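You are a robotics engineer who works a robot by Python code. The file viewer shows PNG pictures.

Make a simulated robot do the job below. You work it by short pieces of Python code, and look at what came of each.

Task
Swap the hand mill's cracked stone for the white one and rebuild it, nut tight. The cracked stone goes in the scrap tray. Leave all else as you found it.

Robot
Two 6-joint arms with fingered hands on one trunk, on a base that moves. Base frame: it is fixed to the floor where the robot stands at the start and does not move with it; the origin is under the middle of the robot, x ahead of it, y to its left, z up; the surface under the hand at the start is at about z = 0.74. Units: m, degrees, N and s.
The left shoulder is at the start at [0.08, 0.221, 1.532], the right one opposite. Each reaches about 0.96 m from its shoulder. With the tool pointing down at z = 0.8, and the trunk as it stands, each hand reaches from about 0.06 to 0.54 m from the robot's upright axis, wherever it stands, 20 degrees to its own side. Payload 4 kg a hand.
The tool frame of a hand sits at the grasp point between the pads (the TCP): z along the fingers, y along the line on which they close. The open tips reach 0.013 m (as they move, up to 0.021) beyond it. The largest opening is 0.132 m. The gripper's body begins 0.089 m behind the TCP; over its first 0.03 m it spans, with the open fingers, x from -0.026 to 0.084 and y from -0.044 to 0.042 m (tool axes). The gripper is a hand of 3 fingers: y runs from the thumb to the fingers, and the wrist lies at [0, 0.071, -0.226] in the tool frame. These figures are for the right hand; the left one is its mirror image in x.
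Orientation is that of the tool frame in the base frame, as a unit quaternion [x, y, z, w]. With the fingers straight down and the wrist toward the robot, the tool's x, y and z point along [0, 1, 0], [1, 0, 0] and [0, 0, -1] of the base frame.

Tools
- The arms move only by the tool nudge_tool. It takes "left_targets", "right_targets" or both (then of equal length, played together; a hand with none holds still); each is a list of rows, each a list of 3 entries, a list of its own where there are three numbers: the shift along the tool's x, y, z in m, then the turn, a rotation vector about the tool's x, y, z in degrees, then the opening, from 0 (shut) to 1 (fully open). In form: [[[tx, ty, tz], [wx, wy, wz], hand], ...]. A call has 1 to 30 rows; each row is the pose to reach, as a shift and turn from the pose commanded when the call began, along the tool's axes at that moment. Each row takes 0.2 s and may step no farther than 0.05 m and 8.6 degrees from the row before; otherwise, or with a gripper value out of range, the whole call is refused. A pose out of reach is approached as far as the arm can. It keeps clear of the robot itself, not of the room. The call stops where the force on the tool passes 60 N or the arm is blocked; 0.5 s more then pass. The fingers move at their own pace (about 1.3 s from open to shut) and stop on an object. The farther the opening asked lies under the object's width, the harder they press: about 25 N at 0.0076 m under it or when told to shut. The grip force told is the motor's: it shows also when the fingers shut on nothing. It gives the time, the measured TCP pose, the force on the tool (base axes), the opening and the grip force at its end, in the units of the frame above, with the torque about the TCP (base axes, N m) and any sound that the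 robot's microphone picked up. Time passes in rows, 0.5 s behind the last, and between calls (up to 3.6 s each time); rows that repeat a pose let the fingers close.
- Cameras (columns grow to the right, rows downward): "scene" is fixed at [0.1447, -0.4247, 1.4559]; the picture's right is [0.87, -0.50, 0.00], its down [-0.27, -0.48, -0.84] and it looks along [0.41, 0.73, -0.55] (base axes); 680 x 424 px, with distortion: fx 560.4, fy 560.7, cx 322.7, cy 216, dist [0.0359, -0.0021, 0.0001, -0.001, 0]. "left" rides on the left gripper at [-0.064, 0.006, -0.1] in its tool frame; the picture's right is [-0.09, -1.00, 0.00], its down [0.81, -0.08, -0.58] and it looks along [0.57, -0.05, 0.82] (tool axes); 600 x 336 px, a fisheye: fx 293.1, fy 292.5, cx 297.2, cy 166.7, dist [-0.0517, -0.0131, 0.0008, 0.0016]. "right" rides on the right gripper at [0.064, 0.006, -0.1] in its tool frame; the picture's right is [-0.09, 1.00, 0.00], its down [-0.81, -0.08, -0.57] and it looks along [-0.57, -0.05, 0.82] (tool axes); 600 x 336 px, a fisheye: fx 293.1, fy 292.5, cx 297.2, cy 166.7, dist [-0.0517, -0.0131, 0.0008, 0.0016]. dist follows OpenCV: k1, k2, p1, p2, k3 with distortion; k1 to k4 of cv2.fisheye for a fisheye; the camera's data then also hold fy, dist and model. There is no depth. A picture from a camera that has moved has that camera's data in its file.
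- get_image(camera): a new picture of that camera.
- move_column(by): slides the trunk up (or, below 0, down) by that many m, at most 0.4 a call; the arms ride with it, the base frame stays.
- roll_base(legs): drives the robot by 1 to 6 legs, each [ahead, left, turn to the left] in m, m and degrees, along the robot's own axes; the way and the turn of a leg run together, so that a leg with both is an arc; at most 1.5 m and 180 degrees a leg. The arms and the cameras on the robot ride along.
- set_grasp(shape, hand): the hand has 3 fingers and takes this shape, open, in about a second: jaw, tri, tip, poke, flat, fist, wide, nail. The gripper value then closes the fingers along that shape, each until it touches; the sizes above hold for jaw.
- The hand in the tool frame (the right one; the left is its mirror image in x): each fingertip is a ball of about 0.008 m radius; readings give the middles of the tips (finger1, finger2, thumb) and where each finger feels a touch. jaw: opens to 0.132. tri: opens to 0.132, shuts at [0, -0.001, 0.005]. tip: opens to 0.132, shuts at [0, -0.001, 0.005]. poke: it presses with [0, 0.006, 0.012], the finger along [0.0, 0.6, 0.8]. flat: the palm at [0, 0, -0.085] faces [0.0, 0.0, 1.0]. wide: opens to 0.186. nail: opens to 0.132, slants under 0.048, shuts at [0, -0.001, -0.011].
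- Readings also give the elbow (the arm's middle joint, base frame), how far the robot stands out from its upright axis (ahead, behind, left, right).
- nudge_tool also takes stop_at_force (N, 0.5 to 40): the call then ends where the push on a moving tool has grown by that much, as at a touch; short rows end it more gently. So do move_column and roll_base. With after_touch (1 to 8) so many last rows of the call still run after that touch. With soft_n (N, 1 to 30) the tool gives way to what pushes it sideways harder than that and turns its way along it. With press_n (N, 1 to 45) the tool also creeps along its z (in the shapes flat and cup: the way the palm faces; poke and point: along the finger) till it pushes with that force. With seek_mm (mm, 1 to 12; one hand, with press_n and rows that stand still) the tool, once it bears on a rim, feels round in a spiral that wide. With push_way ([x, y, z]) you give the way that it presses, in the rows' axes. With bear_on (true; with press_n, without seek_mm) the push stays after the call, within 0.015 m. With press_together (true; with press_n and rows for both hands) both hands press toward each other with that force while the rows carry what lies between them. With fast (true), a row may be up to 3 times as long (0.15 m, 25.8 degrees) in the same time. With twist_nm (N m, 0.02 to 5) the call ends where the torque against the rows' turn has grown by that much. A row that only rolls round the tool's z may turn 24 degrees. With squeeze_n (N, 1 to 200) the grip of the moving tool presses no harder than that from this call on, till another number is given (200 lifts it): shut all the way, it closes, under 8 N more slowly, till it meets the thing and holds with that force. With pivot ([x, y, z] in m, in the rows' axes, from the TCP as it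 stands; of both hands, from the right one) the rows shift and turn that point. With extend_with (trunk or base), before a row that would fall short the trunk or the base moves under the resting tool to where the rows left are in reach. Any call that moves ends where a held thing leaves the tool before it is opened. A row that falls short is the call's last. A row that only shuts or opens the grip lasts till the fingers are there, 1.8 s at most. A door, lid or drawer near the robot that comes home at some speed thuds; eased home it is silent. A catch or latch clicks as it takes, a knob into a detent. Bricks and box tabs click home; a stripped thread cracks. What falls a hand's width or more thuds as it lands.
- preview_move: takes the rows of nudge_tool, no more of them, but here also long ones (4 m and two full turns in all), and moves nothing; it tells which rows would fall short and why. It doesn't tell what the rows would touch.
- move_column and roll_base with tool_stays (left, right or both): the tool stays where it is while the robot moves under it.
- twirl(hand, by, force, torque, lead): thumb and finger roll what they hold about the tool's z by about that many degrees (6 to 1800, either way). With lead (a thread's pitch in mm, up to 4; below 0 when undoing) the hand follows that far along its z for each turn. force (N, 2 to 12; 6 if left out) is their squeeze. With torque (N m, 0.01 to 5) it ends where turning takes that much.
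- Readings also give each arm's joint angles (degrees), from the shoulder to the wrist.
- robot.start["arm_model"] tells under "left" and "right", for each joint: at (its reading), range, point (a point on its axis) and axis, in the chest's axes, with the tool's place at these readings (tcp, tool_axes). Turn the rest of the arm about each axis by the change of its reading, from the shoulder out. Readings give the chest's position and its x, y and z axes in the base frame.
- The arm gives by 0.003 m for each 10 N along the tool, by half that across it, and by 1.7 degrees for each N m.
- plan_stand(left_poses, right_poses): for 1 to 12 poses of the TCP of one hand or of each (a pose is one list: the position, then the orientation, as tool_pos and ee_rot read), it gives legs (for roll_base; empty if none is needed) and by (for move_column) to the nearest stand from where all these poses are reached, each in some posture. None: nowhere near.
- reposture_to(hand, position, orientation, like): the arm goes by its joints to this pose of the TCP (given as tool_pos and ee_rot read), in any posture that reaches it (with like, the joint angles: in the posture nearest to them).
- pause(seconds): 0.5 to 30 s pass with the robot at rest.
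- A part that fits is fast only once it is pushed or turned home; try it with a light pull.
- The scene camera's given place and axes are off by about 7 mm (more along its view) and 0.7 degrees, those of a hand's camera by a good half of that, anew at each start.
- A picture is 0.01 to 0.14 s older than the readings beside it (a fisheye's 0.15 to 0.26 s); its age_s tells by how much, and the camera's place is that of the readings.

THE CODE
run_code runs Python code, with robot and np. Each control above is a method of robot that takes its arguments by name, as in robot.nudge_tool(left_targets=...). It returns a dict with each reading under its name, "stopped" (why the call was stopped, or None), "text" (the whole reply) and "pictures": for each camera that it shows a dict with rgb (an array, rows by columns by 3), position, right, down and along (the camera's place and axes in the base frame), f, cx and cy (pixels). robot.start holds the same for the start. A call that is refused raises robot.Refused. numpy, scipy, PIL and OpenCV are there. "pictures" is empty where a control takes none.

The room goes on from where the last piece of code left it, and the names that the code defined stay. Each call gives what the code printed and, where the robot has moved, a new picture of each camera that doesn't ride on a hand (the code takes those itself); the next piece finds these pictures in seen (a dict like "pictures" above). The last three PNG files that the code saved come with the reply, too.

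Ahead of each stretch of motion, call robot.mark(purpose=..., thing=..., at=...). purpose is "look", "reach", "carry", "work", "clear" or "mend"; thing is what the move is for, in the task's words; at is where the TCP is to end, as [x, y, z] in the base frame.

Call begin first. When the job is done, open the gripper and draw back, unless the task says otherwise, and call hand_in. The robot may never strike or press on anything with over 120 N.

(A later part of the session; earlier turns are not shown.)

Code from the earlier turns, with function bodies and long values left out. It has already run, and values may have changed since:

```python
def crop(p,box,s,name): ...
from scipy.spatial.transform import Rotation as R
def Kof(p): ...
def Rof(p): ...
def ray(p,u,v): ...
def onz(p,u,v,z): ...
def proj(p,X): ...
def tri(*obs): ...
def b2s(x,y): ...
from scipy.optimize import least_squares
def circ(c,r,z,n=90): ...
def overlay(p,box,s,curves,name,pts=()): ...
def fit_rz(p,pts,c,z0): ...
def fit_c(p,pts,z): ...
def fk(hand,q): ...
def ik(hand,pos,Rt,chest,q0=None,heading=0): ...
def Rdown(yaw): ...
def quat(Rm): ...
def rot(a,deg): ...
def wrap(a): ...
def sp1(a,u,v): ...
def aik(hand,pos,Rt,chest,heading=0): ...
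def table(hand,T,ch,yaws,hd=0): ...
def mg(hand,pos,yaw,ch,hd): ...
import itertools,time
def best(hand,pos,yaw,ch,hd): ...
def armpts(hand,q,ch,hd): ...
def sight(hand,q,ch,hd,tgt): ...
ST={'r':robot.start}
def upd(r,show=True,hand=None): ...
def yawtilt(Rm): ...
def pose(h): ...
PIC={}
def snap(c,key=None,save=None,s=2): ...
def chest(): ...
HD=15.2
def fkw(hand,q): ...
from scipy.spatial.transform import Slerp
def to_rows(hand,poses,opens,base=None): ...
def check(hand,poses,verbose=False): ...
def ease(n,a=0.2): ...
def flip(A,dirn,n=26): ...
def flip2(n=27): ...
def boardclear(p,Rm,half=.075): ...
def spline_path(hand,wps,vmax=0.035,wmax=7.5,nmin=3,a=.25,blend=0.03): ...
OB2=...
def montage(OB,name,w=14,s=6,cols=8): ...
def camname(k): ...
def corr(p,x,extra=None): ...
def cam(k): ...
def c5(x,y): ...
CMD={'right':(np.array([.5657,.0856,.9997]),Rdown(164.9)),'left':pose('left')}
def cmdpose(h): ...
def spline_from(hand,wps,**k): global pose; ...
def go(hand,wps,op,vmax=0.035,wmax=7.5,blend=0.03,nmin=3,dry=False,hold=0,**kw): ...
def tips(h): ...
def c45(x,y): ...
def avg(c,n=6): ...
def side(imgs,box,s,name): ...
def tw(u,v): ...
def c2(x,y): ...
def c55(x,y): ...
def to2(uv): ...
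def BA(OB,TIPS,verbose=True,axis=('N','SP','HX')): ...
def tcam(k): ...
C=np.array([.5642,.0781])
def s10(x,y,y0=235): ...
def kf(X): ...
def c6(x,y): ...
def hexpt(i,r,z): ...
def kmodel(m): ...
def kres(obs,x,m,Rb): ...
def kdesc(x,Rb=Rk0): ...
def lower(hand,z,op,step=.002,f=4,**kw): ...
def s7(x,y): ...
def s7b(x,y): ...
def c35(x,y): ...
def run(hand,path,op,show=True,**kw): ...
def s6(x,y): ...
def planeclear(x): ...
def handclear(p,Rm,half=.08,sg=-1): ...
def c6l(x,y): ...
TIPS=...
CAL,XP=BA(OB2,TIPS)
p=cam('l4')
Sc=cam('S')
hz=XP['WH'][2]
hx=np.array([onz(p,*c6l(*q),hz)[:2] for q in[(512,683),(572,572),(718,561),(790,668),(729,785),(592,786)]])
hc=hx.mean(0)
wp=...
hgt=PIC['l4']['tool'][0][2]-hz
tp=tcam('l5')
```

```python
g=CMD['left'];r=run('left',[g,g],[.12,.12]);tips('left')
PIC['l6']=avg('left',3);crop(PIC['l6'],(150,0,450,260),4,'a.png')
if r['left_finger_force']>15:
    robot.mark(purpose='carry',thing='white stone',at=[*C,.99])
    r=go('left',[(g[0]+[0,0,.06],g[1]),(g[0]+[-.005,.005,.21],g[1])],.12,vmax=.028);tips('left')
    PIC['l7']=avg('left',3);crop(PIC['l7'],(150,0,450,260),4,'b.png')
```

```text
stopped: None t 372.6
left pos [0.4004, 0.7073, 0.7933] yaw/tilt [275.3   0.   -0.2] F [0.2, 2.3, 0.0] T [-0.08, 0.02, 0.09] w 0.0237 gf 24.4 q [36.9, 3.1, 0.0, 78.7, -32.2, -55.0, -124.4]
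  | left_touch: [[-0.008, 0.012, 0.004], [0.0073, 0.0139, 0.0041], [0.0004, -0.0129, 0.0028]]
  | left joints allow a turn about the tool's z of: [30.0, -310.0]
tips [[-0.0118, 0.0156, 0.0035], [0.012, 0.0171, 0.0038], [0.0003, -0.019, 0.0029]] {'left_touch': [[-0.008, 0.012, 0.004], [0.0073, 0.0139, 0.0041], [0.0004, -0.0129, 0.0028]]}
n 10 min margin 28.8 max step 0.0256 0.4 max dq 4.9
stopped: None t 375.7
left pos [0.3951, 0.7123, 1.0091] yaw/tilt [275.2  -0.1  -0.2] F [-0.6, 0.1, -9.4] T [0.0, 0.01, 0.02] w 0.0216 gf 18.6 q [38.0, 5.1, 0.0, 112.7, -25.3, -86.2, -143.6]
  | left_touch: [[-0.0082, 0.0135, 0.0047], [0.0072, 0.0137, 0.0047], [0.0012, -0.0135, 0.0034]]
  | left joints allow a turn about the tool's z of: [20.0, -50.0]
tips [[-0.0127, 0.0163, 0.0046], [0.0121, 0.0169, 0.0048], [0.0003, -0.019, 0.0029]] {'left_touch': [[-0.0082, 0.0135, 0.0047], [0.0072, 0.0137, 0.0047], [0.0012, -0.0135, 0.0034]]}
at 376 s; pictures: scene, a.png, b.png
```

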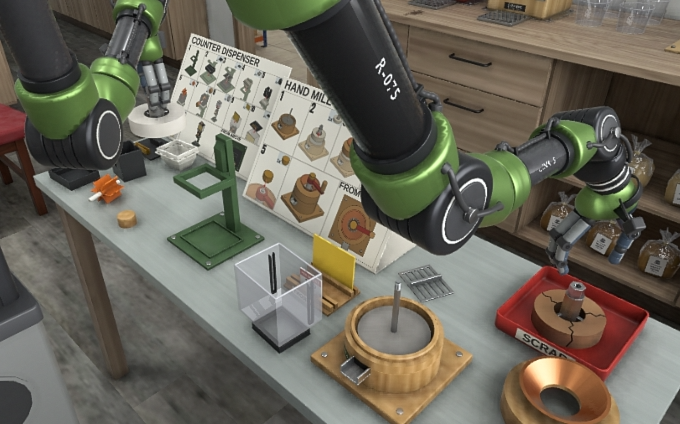

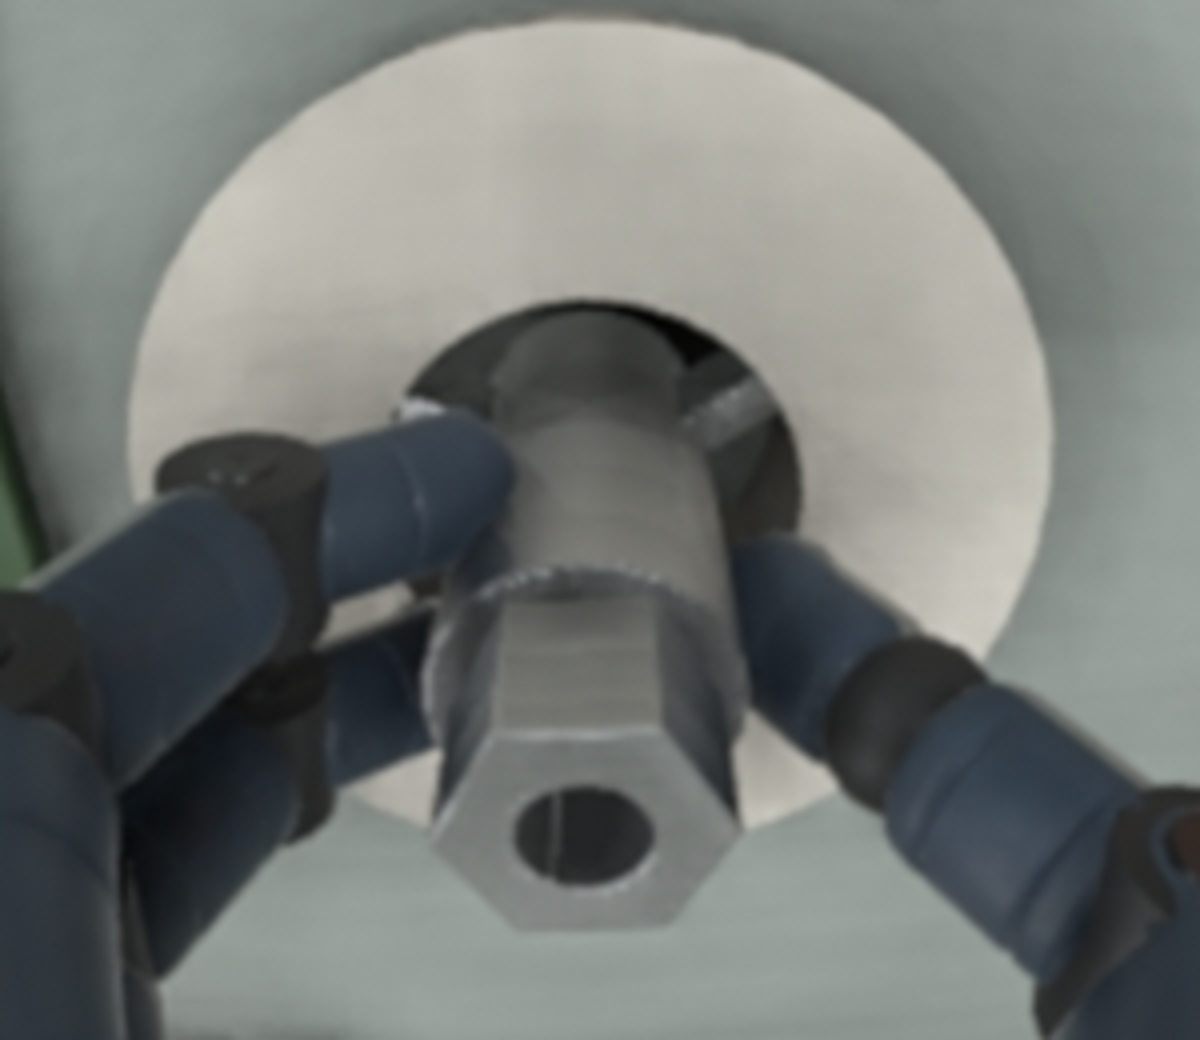

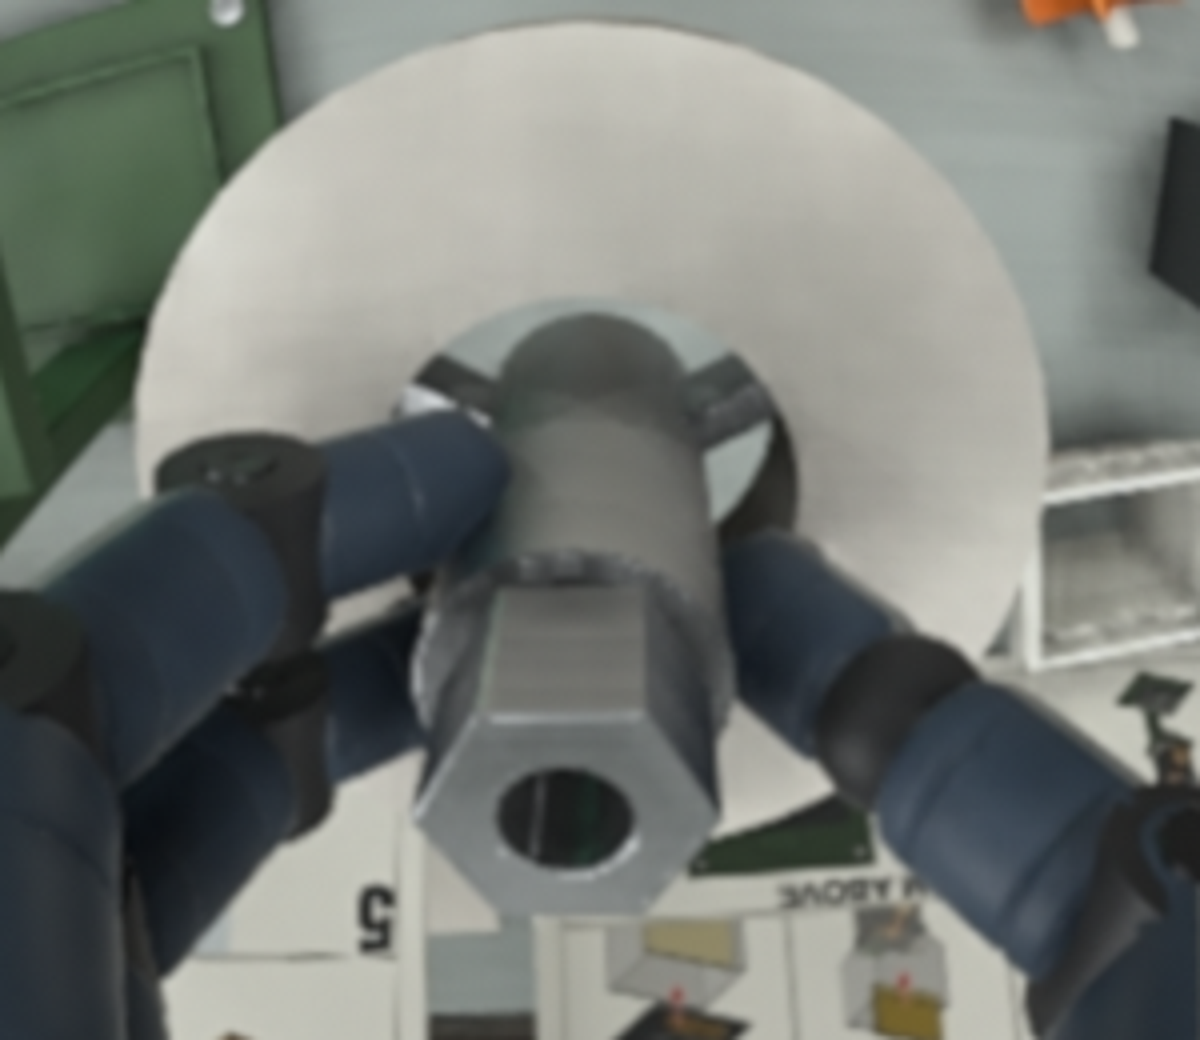

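```python
ch=np.array(ST['r']['chest position'])+[0,0,.05];print(ST['r']['right_elbow'])
def segd(A,B):
    t=np.linspace(0,1,25)[:,None];a=np.vstack([A[i]+(A[i+1]-A[i])*t for i in range(len(A)-1)]);b=np.vstack([B[i]+(B[i+1]-B[i])*t for i in range(len(B)-1)])
    return np.linalg.norm(a[:,None]-b[None],axis=2).min()
for nm,rp,yw in [('tray',(.8765,-.011,.94),160),('cover',(.714,-.127,.90),150),('coverhi',(.76,-.13,1.0),150),('out',(.82,-.2,.94),150)]:
    qr,_=best('right',rp,yw,ch,HD);ar=armpts('right',qr,ch,HD)
    print(nm,np.round(ar[1],3),[round(segd(ar,armpts('left',best('left',(*C,z),187,ch,HD)[0],ch,HD)),3) for z in(1.05,.98,.92,.87)],'view',[round(sight('right',qr,ch,HD,(*C,z)),1) for z in(.84,.91,.96)])
print(armpts('left',best('left',(*C,.98),187,ch,HD)[0],ch,HD))
print('post top',tri((cam('S'),90+668/5-.5,60+383/5-.5),(cam('l3'),*c2(130,425))))
```

```text
[0.4728, -0.0577, 1.1632]
tray [ 0.477 -0.058  1.212] [np.float64(0.119), np.float64(0.121), np.float64(0.135), np.float64(0.163)] view [9, np.float64(8.0), np.float64(5.4)]
cover [ 0.31  -0.099  1.155] [np.float64(0.169), np.float64(0.166), np.float64(0.164), np.float64(0.17)] view [np.float64(0.6), np.float64(-2.5), np.float64(-4.7)]
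coverhi [ 0.361 -0.098  1.162] [np.float64(0.169), np.float64(0.167), np.float64(0.171), np.float64(0.189)] view [np.float64(1.6), np.float64(-1.1), np.float64(-3.3)]
out [ 0.418 -0.118  1.18 ] [np.float64(0.203), np.float64(0.198), np.float64(0.199), np.float64(0.213)] view [np.float64(3.1), np.float64(-0.2), np.float64(-2.7)]
[array([0.1631, 0.326 , 1.5311]), array([0.2251, 0.2796, 1.1622]), array([0.4941, 0.0694, 1.2056]), array([0.5643, 0.0781, 0.98  ])]
post top (array([0.4785, 0.5561, 0.9678]), [0.004498549030570416, 0.004498549030570419])
at 376 s; pictures: none, as the robot has not moved
```

```python
al=[armpts('left',best('left',(*C,z),187,ch,HD)[0],ch,HD) for z in(1.05,.98)]
res=[]
for x,y,z in itertools.product((.86,.89,.92,.95),(-.1,-.15,-.2,-.25),(.94,.98,1.02)):
    qr,m=best('right',(x,y,z),155,ch,HD)
    if qr is None or qr[3]<28 or m<8: continue
    ar=armpts('right',qr,ch,HD);res.append((x,y,z,round(min(segd(ar,a) for a in al),3),round(float(sight('right',qr,ch,HD,(*C,.93))),1),round(m)))
for r_ in res:
    if r_[3]>.17 and r_[4]>2: print(r_)
```

```text
(0.86, -0.15, 0.94, np.float64(0.178), 3.0, 20)
(0.86, -0.15, 0.98, np.float64(0.178), 2.8, 18)
(0.86, -0.15, 1.02, np.float64(0.177), 3.2, 16)
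(0.86, -0.2, 0.94, np.float64(0.196), 3.3, 14)
(0.86, -0.2, 0.98, np.float64(0.196), 3.1, 12)
(0.86, -0.2, 1.02, np.float64(0.196), 3.5, 10)
(0.89, -0.15, 0.94, np.float64(0.177), 6.9, 22)
(0.89, -0.15, 0.98, np.float64(0.177), 6.5, 19)
(0.89, -0.15, 1.02, np.float64(0.177), 6.6, 17)
(0.89, -0.2, 0.94, np.float64(0.196), 7.4, 15)
(0.89, -0.2, 0.98, np.float64(0.196), 6.9, 13)
(0.89, -0.2, 1.02, np.float64(0.196), 7.1, 11)
(0.89, -0.25, 0.94, np.float64(0.212), 8.8, 9)
(0.92, -0.15, 0.94, np.float64(0.177), 9.0, 24)
(0.92, -0.15, 0.98, np.float64(0.177), 9.0, 20)
(0.92, -0.15, 1.02, np.float64(0.177), 9.0, 18)
(0.92, -0.2, 0.94, np.float64(0.195), 9.0, 17)
(0.92, -0.2, 0.98, np.float64(0.194), 9.0, 15)
(0.92, -0.2, 1.02, np.float64(0.194), 9.0, 13)
(0.92, -0.25, 0.94, np.float64(0.214), 9.0, 11)
(0.92, -0.25, 0.98, np.float64(0.212), 9.0, 9)
(0.95, -0.15, 0.94, np.float64(0.184), 9.0, 27)
(0.95, -0.15, 0.98, np.float64(0.18), 9.0, 23)
(0.95, -0.15, 1.02, np.float64(0.178), 9.0, 20)
(0.95, -0.2, 0.94, np.float64(0.206), 9.0, 21)
(0.95, -0.2, 0.98, np.float64(0.199), 9.0, 17)
(0.95, -0.2, 1.02, np.float64(0.198), 9.0, 14)
(0.95, -0.25, 0.98, np.float64(0.221), 9.0, 11)
(0.95, -0.25, 1.02, np.float64(0.218), 9.0, 9)
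at 376 s; pictures: none, as the robot has not moved
```

```python
robot.mark(purpose='carry',thing='white stone',at=[*C,.99])
r=upd(robot.move_column(by=.05));print(r['chest position'])
for h in('left','right'): CMD[h]=(CMD[h][0]+[0,0,.05],CMD[h][1])
YL=187.5
pl=spline_from('left',[((.49,.56,1.068),Rdown(254)),((.56,.33,1.055),Rdown(220)),((*C,1.02),Rdown(YL)),((*C,.99),Rdown(YL))],vmax=.034,wmax=6,blend=.12)
ms=check('left',pl,True);print('clear',min(handclear(*x) for x in pl))
pr=spline_from('right',[((.89,-.2,.94),Rdown(150))],vmax=.03,nmin=12);mr=check('right',pr);pr+= [pr[-1]]*(len(pl)-len(pr))
rl=to_rows('left',pl,.10,CMD['left']);rr=to_rows('right',pr,np.minimum(1,np.linspace(.6,1.3,len(pr))),CMD['right'])
print(robot.preview_move(left_targets=rl,right_targets=rr)['text'])
```

```text
stopped: None t 376.9
left pos [0.394, 0.7124, 1.0578] yaw/tilt [275.2  -0.1  -0.2] F [1.3, 0.3, -9.0] T [0.02, 0.03, 0.02] w 0.0216 gf 18.1 q [37.9, 5.0, 0.0, 112.6, -25.4, -86.1, -143.5]
right pos [0.8786, -0.0105, 0.94] yaw/tilt [160.2  -0.3  -0.2] F [0.1, -0.1, -0.4] T [0.01, 0.0, -0.02] w 0.0787 gf 0.0 q [3.4, 26.3, 0.0, 62.5, -24.0, -55.8, -140.8]
  | left_touch: [[-0.0078, 0.0127, 0.0052], [0.0067, 0.0143, 0.0054], [0.0015, -0.0133, 0.0029]]
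[0.147, 0.0972, 1.5313]
[0.399 0.706 1.059] [274.   0.   0.] [  37.    5.    0.  112.  -26.  -86. -143.] 29
[0.406 0.696 1.06 ] [273.   0.   0.] [  35.    4.    0.  113.  -26.  -86. -143.] 29
[0.415 0.681 1.06 ] [271.   0.   0.] [  33.    3.    0.  114.  -26.  -86. -143.] 29
[0.427 0.661 1.062] [268.   0.  -0.] [  30.    2.    0.  116.  -26.  -87. -143.] 28
[0.442 0.638 1.063] [265.   0.  -0.] [  26.    1.    0.  117.  -26.  -88. -143.] 27
[0.456 0.613 1.064] [261.   0.  -0.] [  22.   -0.    0.  119.  -26.  -88. -143.] 27
[0.47  0.586 1.065] [257.   0.  -0.] [  18.   -1.    0.  120.  -27.  -88. -143.] 27
[0.484 0.557 1.065] [253.   0.  -0.] [  13.   -2.    0.  121.  -27.  -89. -142.] 26
[0.497 0.527 1.065] [248.   0.  -0.] [   8.   -3.    0.  122.  -27.  -89. -142.] 25
[0.509 0.494 1.064] [244.   0.  -0.] [   3.   -4.    0.  123.  -27.  -89. -141.] 24
[0.52  0.46  1.062] [239.   0.  -0.] [  -3.   -4.    0.  123.  -28.  -89. -141.] 24
[0.53  0.427 1.06 ] [234.   0.  -0.] [  -8.   -4.    0.  123.  -28.  -89. -140.] 24
[0.539 0.395 1.058] [230.   0.  -0.] [ -13.   -4.    0.  122.  -28.  -89. -140.] 25
[0.546 0.363 1.056] [225.   0.  -0.] [ -18.   -4.    0.  121.  -28.  -88. -139.] 26
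[0.551 0.331 1.053] [220.   0.  -0.] [ -22.   -3.    0.  120.  -28.  -88. -139.] 27
[0.556 0.299 1.049] [216.   0.  -0.] [ -27.   -3.    0.  119.  -28.  -88. -138.] 27
[0.559 0.266 1.046] [212.   0.  -0.] [ -31.   -2.    0.  117.  -28.  -87. -138.] 28
[0.561 0.234 1.042] [208.   0.  -0.] [ -36.   -1.    0.  116.  -29.  -86. -137.] 29
[0.562 0.201 1.037] [203.   0.  -0.] [ -40.    0.    0.  114.  -29.  -86. -137.] 29
[0.563 0.152 1.03 ] [199.   0.  -0.] [ -46.    3.    0.  109.  -29.  -85. -135.] 30
[0.564 0.113 1.022] [195.   0.  -0.] [ -50.    5.    0.  105.  -29.  -83. -134.] 32
[0.564 0.092 1.015] [191.   0.  -0.] [ -52.    7.    0.  103.  -29.  -81. -134.] 34
[0.564 0.081 1.01 ] [188.   0.  -0.] [ -53.    7.    0.  101.  -28.  -80. -136.] 35
[0.564 0.078 1.006] [188.   0.  -0.] [ -53.    7.    0.  101.  -28.  -79. -136.] 36
[0.564 0.078 0.998] [188.   0.  -0.] [ -53.    7.    0.   99.  -28.  -77. -135.] 37
[0.564 0.078 0.99 ] [188.   0.  -0.] [ -53.    7.    0.   98.  -28.  -76. -135.] 37
n 26 min margin 24.2 max step 0.0501 4.7 max dq 6.1
clear 0.052613063530871515
n 12 min margin 22.4 max step 0.0191 1.0 max dq 1.9
every row is in reach
left fingertips at the last pose, as now bent (base frame): [[0.545, 0.088, 0.986], [0.549, 0.064, 0.986], [0.583, 0.08, 0.988]]
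right fingertips at the last pose, as now bent (base frame): [[0.844, -0.186, 0.935], [0.856, -0.165, 0.935], [0.933, -0.223, 0.936]]
at 377 s; pictures: scene
```

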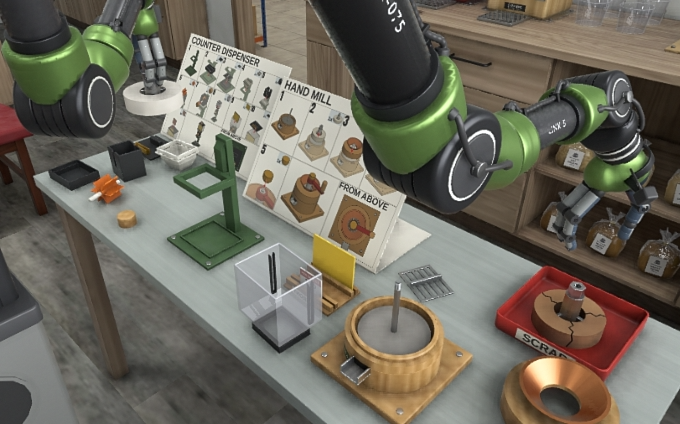

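```python
def resample(start,path,n,a=.25):
    pts=[start]+list(path);L=[max(np.linalg.norm(b[0]-a_[0])/.035,np.degrees(R.from_matrix(a_[1].T@b[1]).magnitude())/7.5,1e-4) for a_,b in zip(pts,pts[1:])]
    u=np.r_[0,np.cumsum(L)];Pp=np.array([p for p,_ in pts]);sl=Slerp(u,R.from_matrix([m for _,m in pts]))
    return [(np.array([np.interp(x,u,Pp[:,k]) for k in range(3)]),sl(min(x,u[-1])).as_matrix()) for x in ease(n,a)*u[-1]]
pl=resample(CMD['left'],pl,30,.25);check('left',pl);pr=pr[:12]+[pr[-1]]*18
rl=to_rows('left',pl,.10,CMD['left']);rr=to_rows('right',pr,np.minimum(1,np.linspace(.6,1.6,len(pr))),CMD['right'])
r=upd(robot.nudge_tool(left_targets=rl,right_targets=rr));tips('left')
if r['stopped'] is None: CMD['left']=pl[-1];CMD['right']=pr[-1]
PIC['l8']=avg('left',4);crop(PIC['l8'],(150,0,450,260),4,'a.png')
s3=avg('scene');PIC['S12']=s3;crop(s3,(325,195,475,385),7,'b.png')
PIC['r30']=avg('right',2);crop(PIC['r30'],(0,0,600,336),2,'c.png')
```

```text
n 30 min margin 24.2 max step 0.0282 4.0 max dq 4.3
stopped: None t 384.1
left pos [0.5631, 0.0771, 0.9919] yaw/tilt [187.4   0.2   0. ] F [0.2, -0.7, -9.2] T [-0.02, -0.04, -0.03] w 0.0216 gf 24.5 q [-53.7, 5.9, 0.0, 99.9, -28.5, -76.9, -134.7]
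right pos [0.8902, -0.199, 0.9414] yaw/tilt [150.3  -0.4   0.2] F [-1.0, -1.1, -0.1] T [0.01, 0.02, -0.02] w 0.1318 gf 0.1 q [22.0, 28.2, 0.0, 60.0, -18.3, -52.2, -150.6]
  | left_touch: [[-0.0077, 0.0131, 0.0048], [0.0087, 0.0123, 0.005], [0.0005, -0.0133, 0.0029]]
  | left joints allow a turn about the tool's z of: [30.0, -60.0]
  | right joints allow a turn about the tool's z of: [70.0, -10.0]
tips [[-0.0127, 0.0163, 0.0046], [0.0121, 0.0169, 0.0048], [-0.0005, -0.0179, 0.0026]] {'left_touch': [[-0.0077, 0.0131, 0.0048], [0.0087, 0.0123, 0.005], [0.0005, -0.0133, 0.0029]]}
at 384 s; pictures: scene, a.png, b.png, c.png
```

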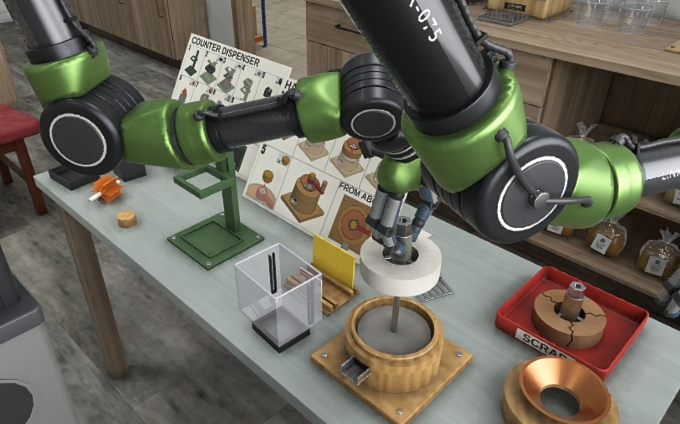

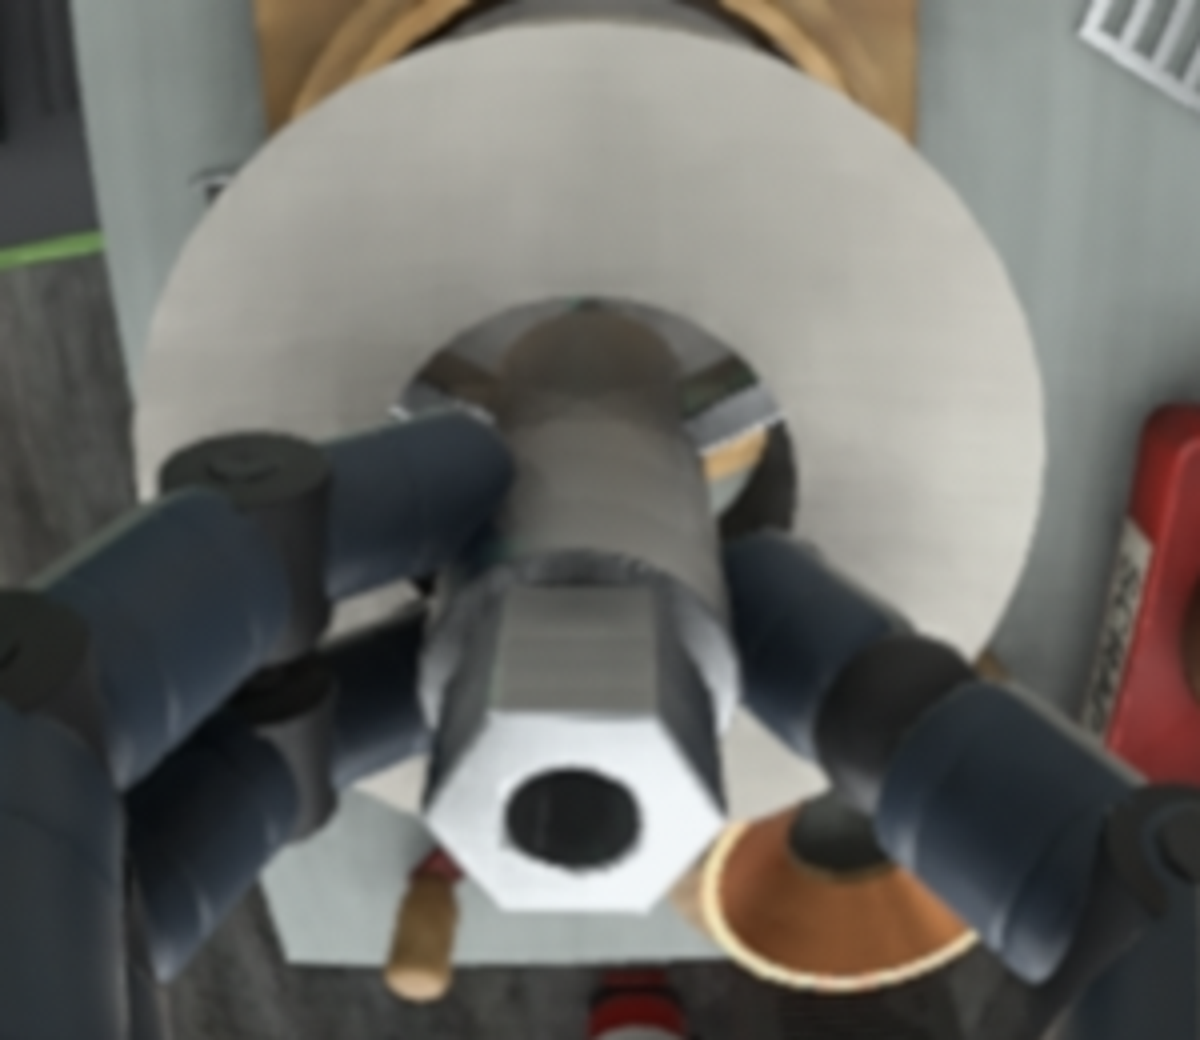

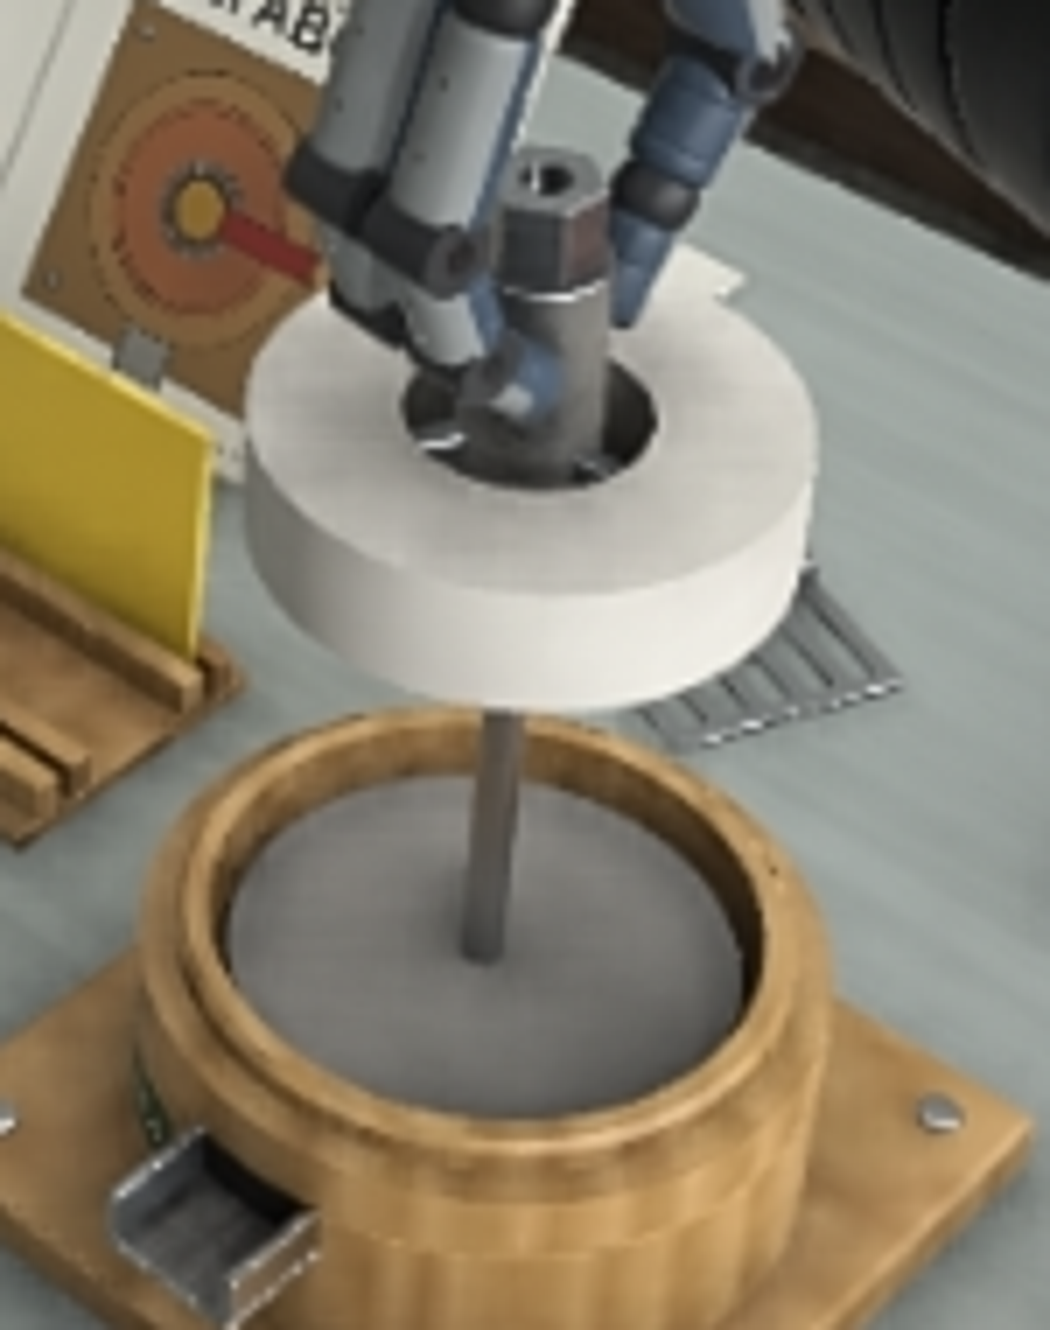

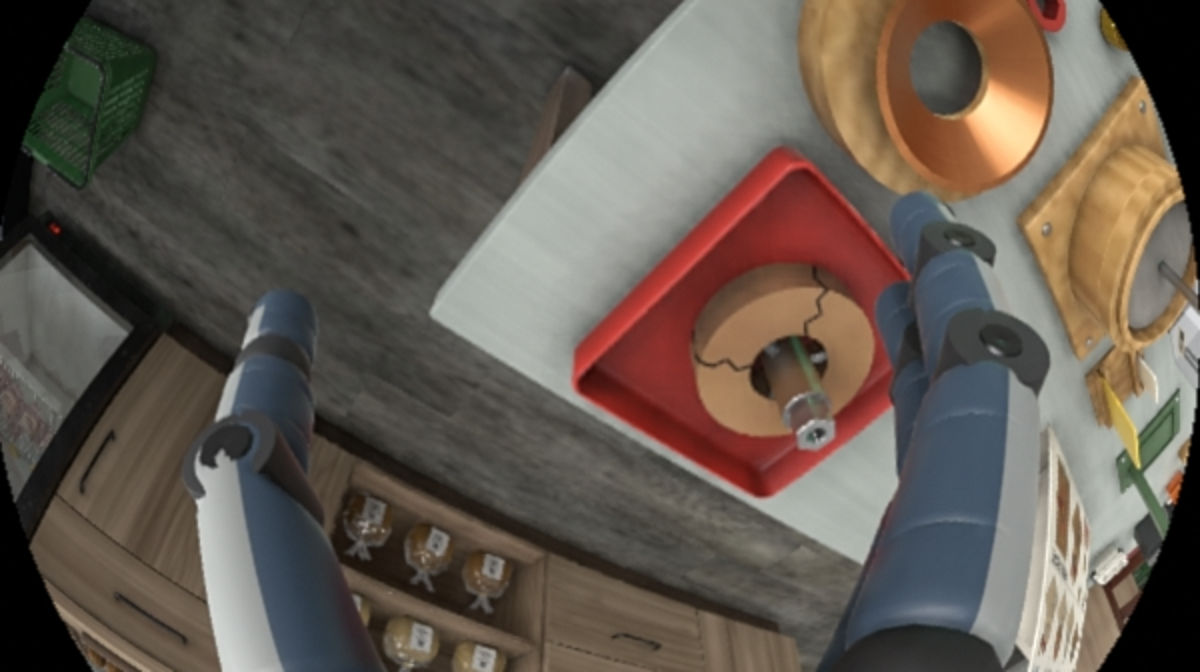

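```python
def c4(x,y): return 150+x/4-.5,y/4-.5
def s7c(x,y): return 325+x/7-.5,195+y/7-.5
def plane_hit(p,uv,o,n):
    a,d=ray(p,*uv);return a+d*((o-a)@n)/(d@n)
def stonefit(p,ring,hexs,bore,x0,Rs=.057,H=.0565,scene=None):
    def f(x):
        o=x[:3];n=np.array([x[3],x[4],1.]);n/=np.linalg.norm(n);r=[(np.linalg.norm(plane_hit(p,uv,o,n)-o)-Rs)/.0004 for uv in ring]
        r+=list((proj(p,o+H*n)[0]-bore)/.4)
        r+=[(np.linalg.norm(plane_hit(p,uv,o+H*n,n)-o-H*n)-.0126)/.0003 for uv in hexs]
        return r
    s=least_squares(f,[*x0,0,0],x_scale=.01);o=s.x[:3];n=np.array([s.x[3],s.x[4],1.]);n/=np.linalg.norm(n)
    ang=[np.degrees(np.arctan2(*(plane_hit(p,uv,o+H*n,n)-o-H*n)[1::-1]))%60 for uv in hexs]
    return o,np.degrees(s.x[3:]),o-.03*n,np.round(ang,1),np.abs(s.fun).max()
r6=[c4(*q) for q in[(129,420),(150,300),(260,150),(420,52),(590,19),(760,48),(930,160),(1030,310),(1054,440),(1035,570),(990,665),(830,795),(750,828),(425,828),(345,795)]]
h6=[c4(*q) for q in[(431,845),(495,731),(664,727),(745,831),(672,929),(517,930)]]
print('on table',stonefit(cam('l6'),r6,h6,c4(584,836),(.4,.708,.77)),PIC['l6']['tool'][0])
r8=[c4(*q) for q in[(134,420),(157,310),(265,150),(420,56),(590,24),(760,52),(925,165),(1020,305),(1047,440),(1030,560),(980,660),(828,780),(730,825),(420,815),(356,786)]]
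h8=[c4(*q) for q in[(424,818),(491,711),(656,714),(726,820),(650,912),(502,910)]]
print('now',stonefit(cam('l8'),r8,h8,c4(573,818),(*C,.962)),PIC['l8']['tool'][0])
sp=[s7c(*q) for q in[(245,410),(270,495),(370,565),(550,596),(700,572),(795,505),(819,440),(790,365),(720,305),(320,298),(268,350)]]
for z in(.960,.963,.966): print(z,fit_c(Sc,sp,z))
print('hub top scene',[onz(Sc,*s7c(548,180),z) for z in(1.017,1.02)])
```

```text
on table (array([0.4   , 0.7066, 0.7706]), array([-0.0995, -0.2095]), array([0.4   , 0.7067, 0.7406]), array([45.3, 42.2, 43.1, 43.6, 44.8, 42.6]), np.float64(2.5651212215253674)) [0.4004 0.7073 0.7933]
now (array([0.5635, 0.0769, 0.9639]), array([-1.2088, -0.22  ]), array([0.5642, 0.077 , 0.9339]), array([13.6, 11.9, 12.7, 13.1, 13.6, 12.8]), np.float64(2.7730411140259106)) [0.5631 0.0771 0.9919]
0.96 (array([0.5664, 0.0817, 0.0588]), np.float64(0.0021034376606582778))
0.963 (array([0.5639, 0.0786, 0.0584]), np.float64(0.002090651140107952))
0.966 (array([0.5614, 0.0756, 0.0581]), np.float64(0.0020778646198781545))
hub top scene [array([0.5676, 0.0838, 1.017 ]), array([0.5647, 0.0803, 1.02  ])]
at 384 s; pictures: none, as the robot has not moved
```

```python
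RL=rot([0,1,0],1.0)@rot([1,0,0],-.2)@Rdown(YL+2.5)
xy=np.array([.5648,.0784])
robot.mark(purpose='carry',thing='white stone',at=[*xy,.869])
path=resample(CMD['left'],[(np.array([*xy,.978]),RL)],3,.01)+[(np.array([*xy,z]),RL) for z in list(np.arange(.975,.9599,-.0025))+list(np.arange(.956,.929,-.004))]
r=run('left',path,.10,stop_at_force=5);tips('left')
PIC['l9']=avg('left',3);crop(PIC['l9'],(150,0,450,260),4,'a.png')
s3=avg('scene');crop(s3,(325,215,475,385),7,'b.png')
```

```text
stopped: None t 388.0
left pos [0.5635, 0.0784, 0.9328] yaw/tilt [190.1  -1.1   0.1] F [1.9, -0.6, -8.1] T [-0.03, -0.06, -0.01] w 0.0213 gf 24.9 q [-53.4, 6.1, 0.0, 90.2, -30.2, -70.7, -128.2]
  | left_touch: [[-0.0085, 0.0136, 0.0048], [0.0081, 0.0132, 0.0042], [0.0001, -0.0133, 0.0032]]
  | left joints allow a turn about the tool's z of: [30.0, -80.0]
tips [[-0.012, 0.0164, 0.0047], [0.0121, 0.017, 0.0037], [0.0, -0.0197, 0.0032]] {'left_touch': [[-0.0085, 0.0136, 0.0048], [0.0081, 0.0132, 0.0042], [0.0001, -0.0133, 0.0032]]}
at 388 s; pictures: scene, a.png, b.png
```

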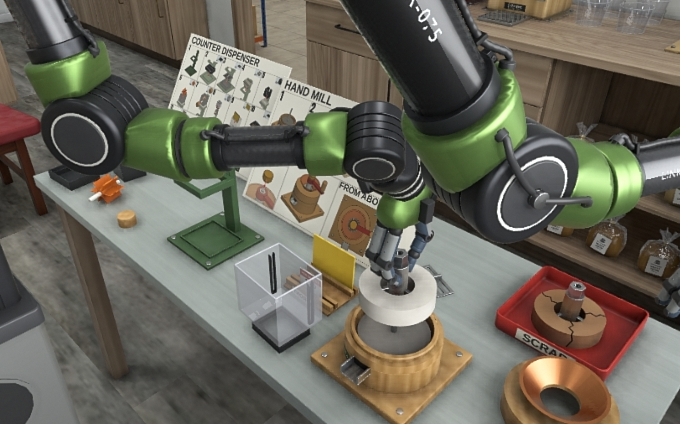

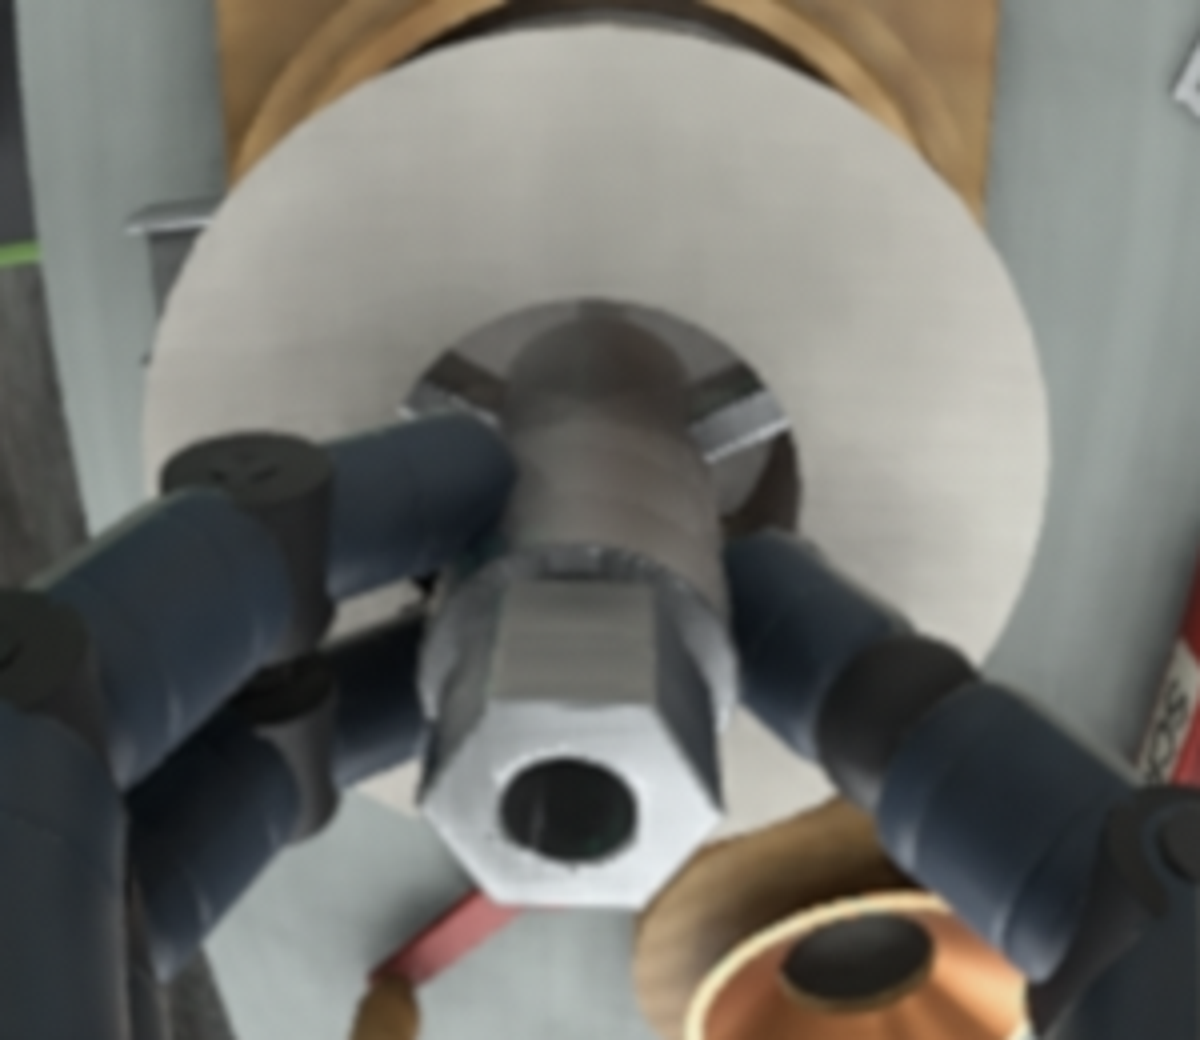

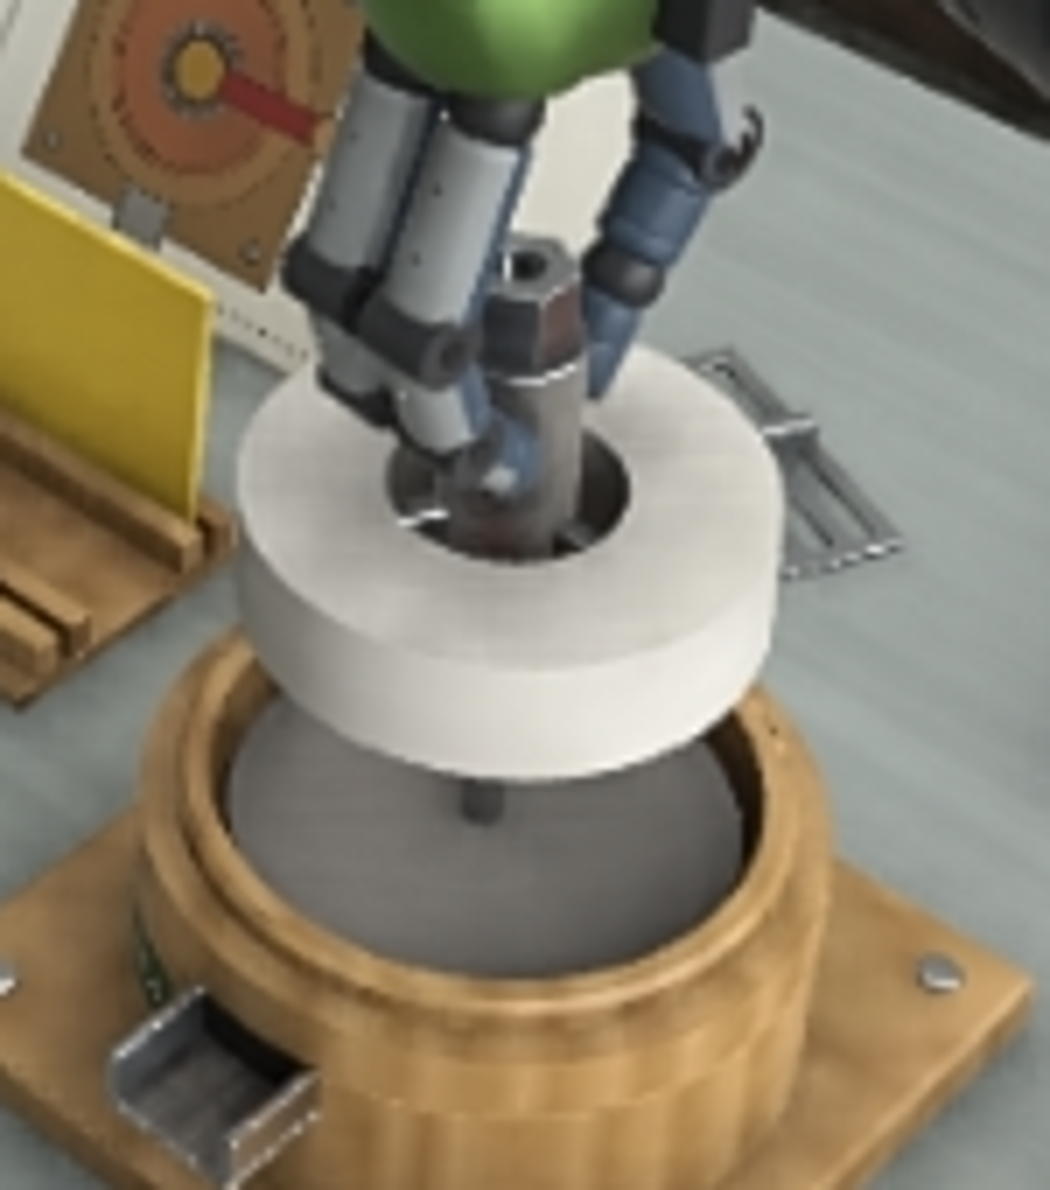

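```python
xy=xy+[.0012,-.0002]
path=[(np.array([*xy,z]),RL) for z in list(np.arange(.928,.8779,-.005))+list(np.arange(.876,.8609,-.002))]
r=run('left',path,.10,stop_at_force=9);tips('left')
PIC['l10']=avg('left',3);crop(PIC['l10'],(150,0,450,260),4,'a.png')
s3=avg('scene');crop(s3,(315,255,485,415),7,'b.png')
```

```text
stopped: stopped in row 19 (left hand): the force on the tool changed by as much as was asked; the commanded pose now lies on the row's line, as far along as the tool got t 392.6
left pos [0.5647, 0.0783, 0.8669] yaw/tilt [190.2  -1.2  -0.2] F [0.1, -0.7, -6.3] T [0.06, -0.02, 0.01] w 0.0219 gf 24.8 q [-53.1, 7.2, 0.0, 77.8, -32.3, -60.7, -121.9]
  | left_touch: [[-0.0074, 0.0118, 0.0049], [0.0077, 0.0129, 0.0046], [-0.0002, -0.0125, 0.0032]]
  | left joints allow a turn about the tool's z of: [30.0, -310.0]
  | stopped in row 19 (left hand): the force on the tool changed by as much as was asked; the commanded pose now lies on the row's line, as far along as the tool got
  (cmd on line) [0.566  0.0782 0.8669] 0.0013
tips [[-0.012, 0.0164, 0.0047], [0.0121, 0.017, 0.0037], [0.0, -0.0197, 0.0032]] {'left_touch': [[-0.0074, 0.0118, 0.0049], [0.0077, 0.0129, 0.0046], [-0.0002, -0.0125, 0.0032]]}
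at 393 s; pictures: scene, a.png, b.png
```

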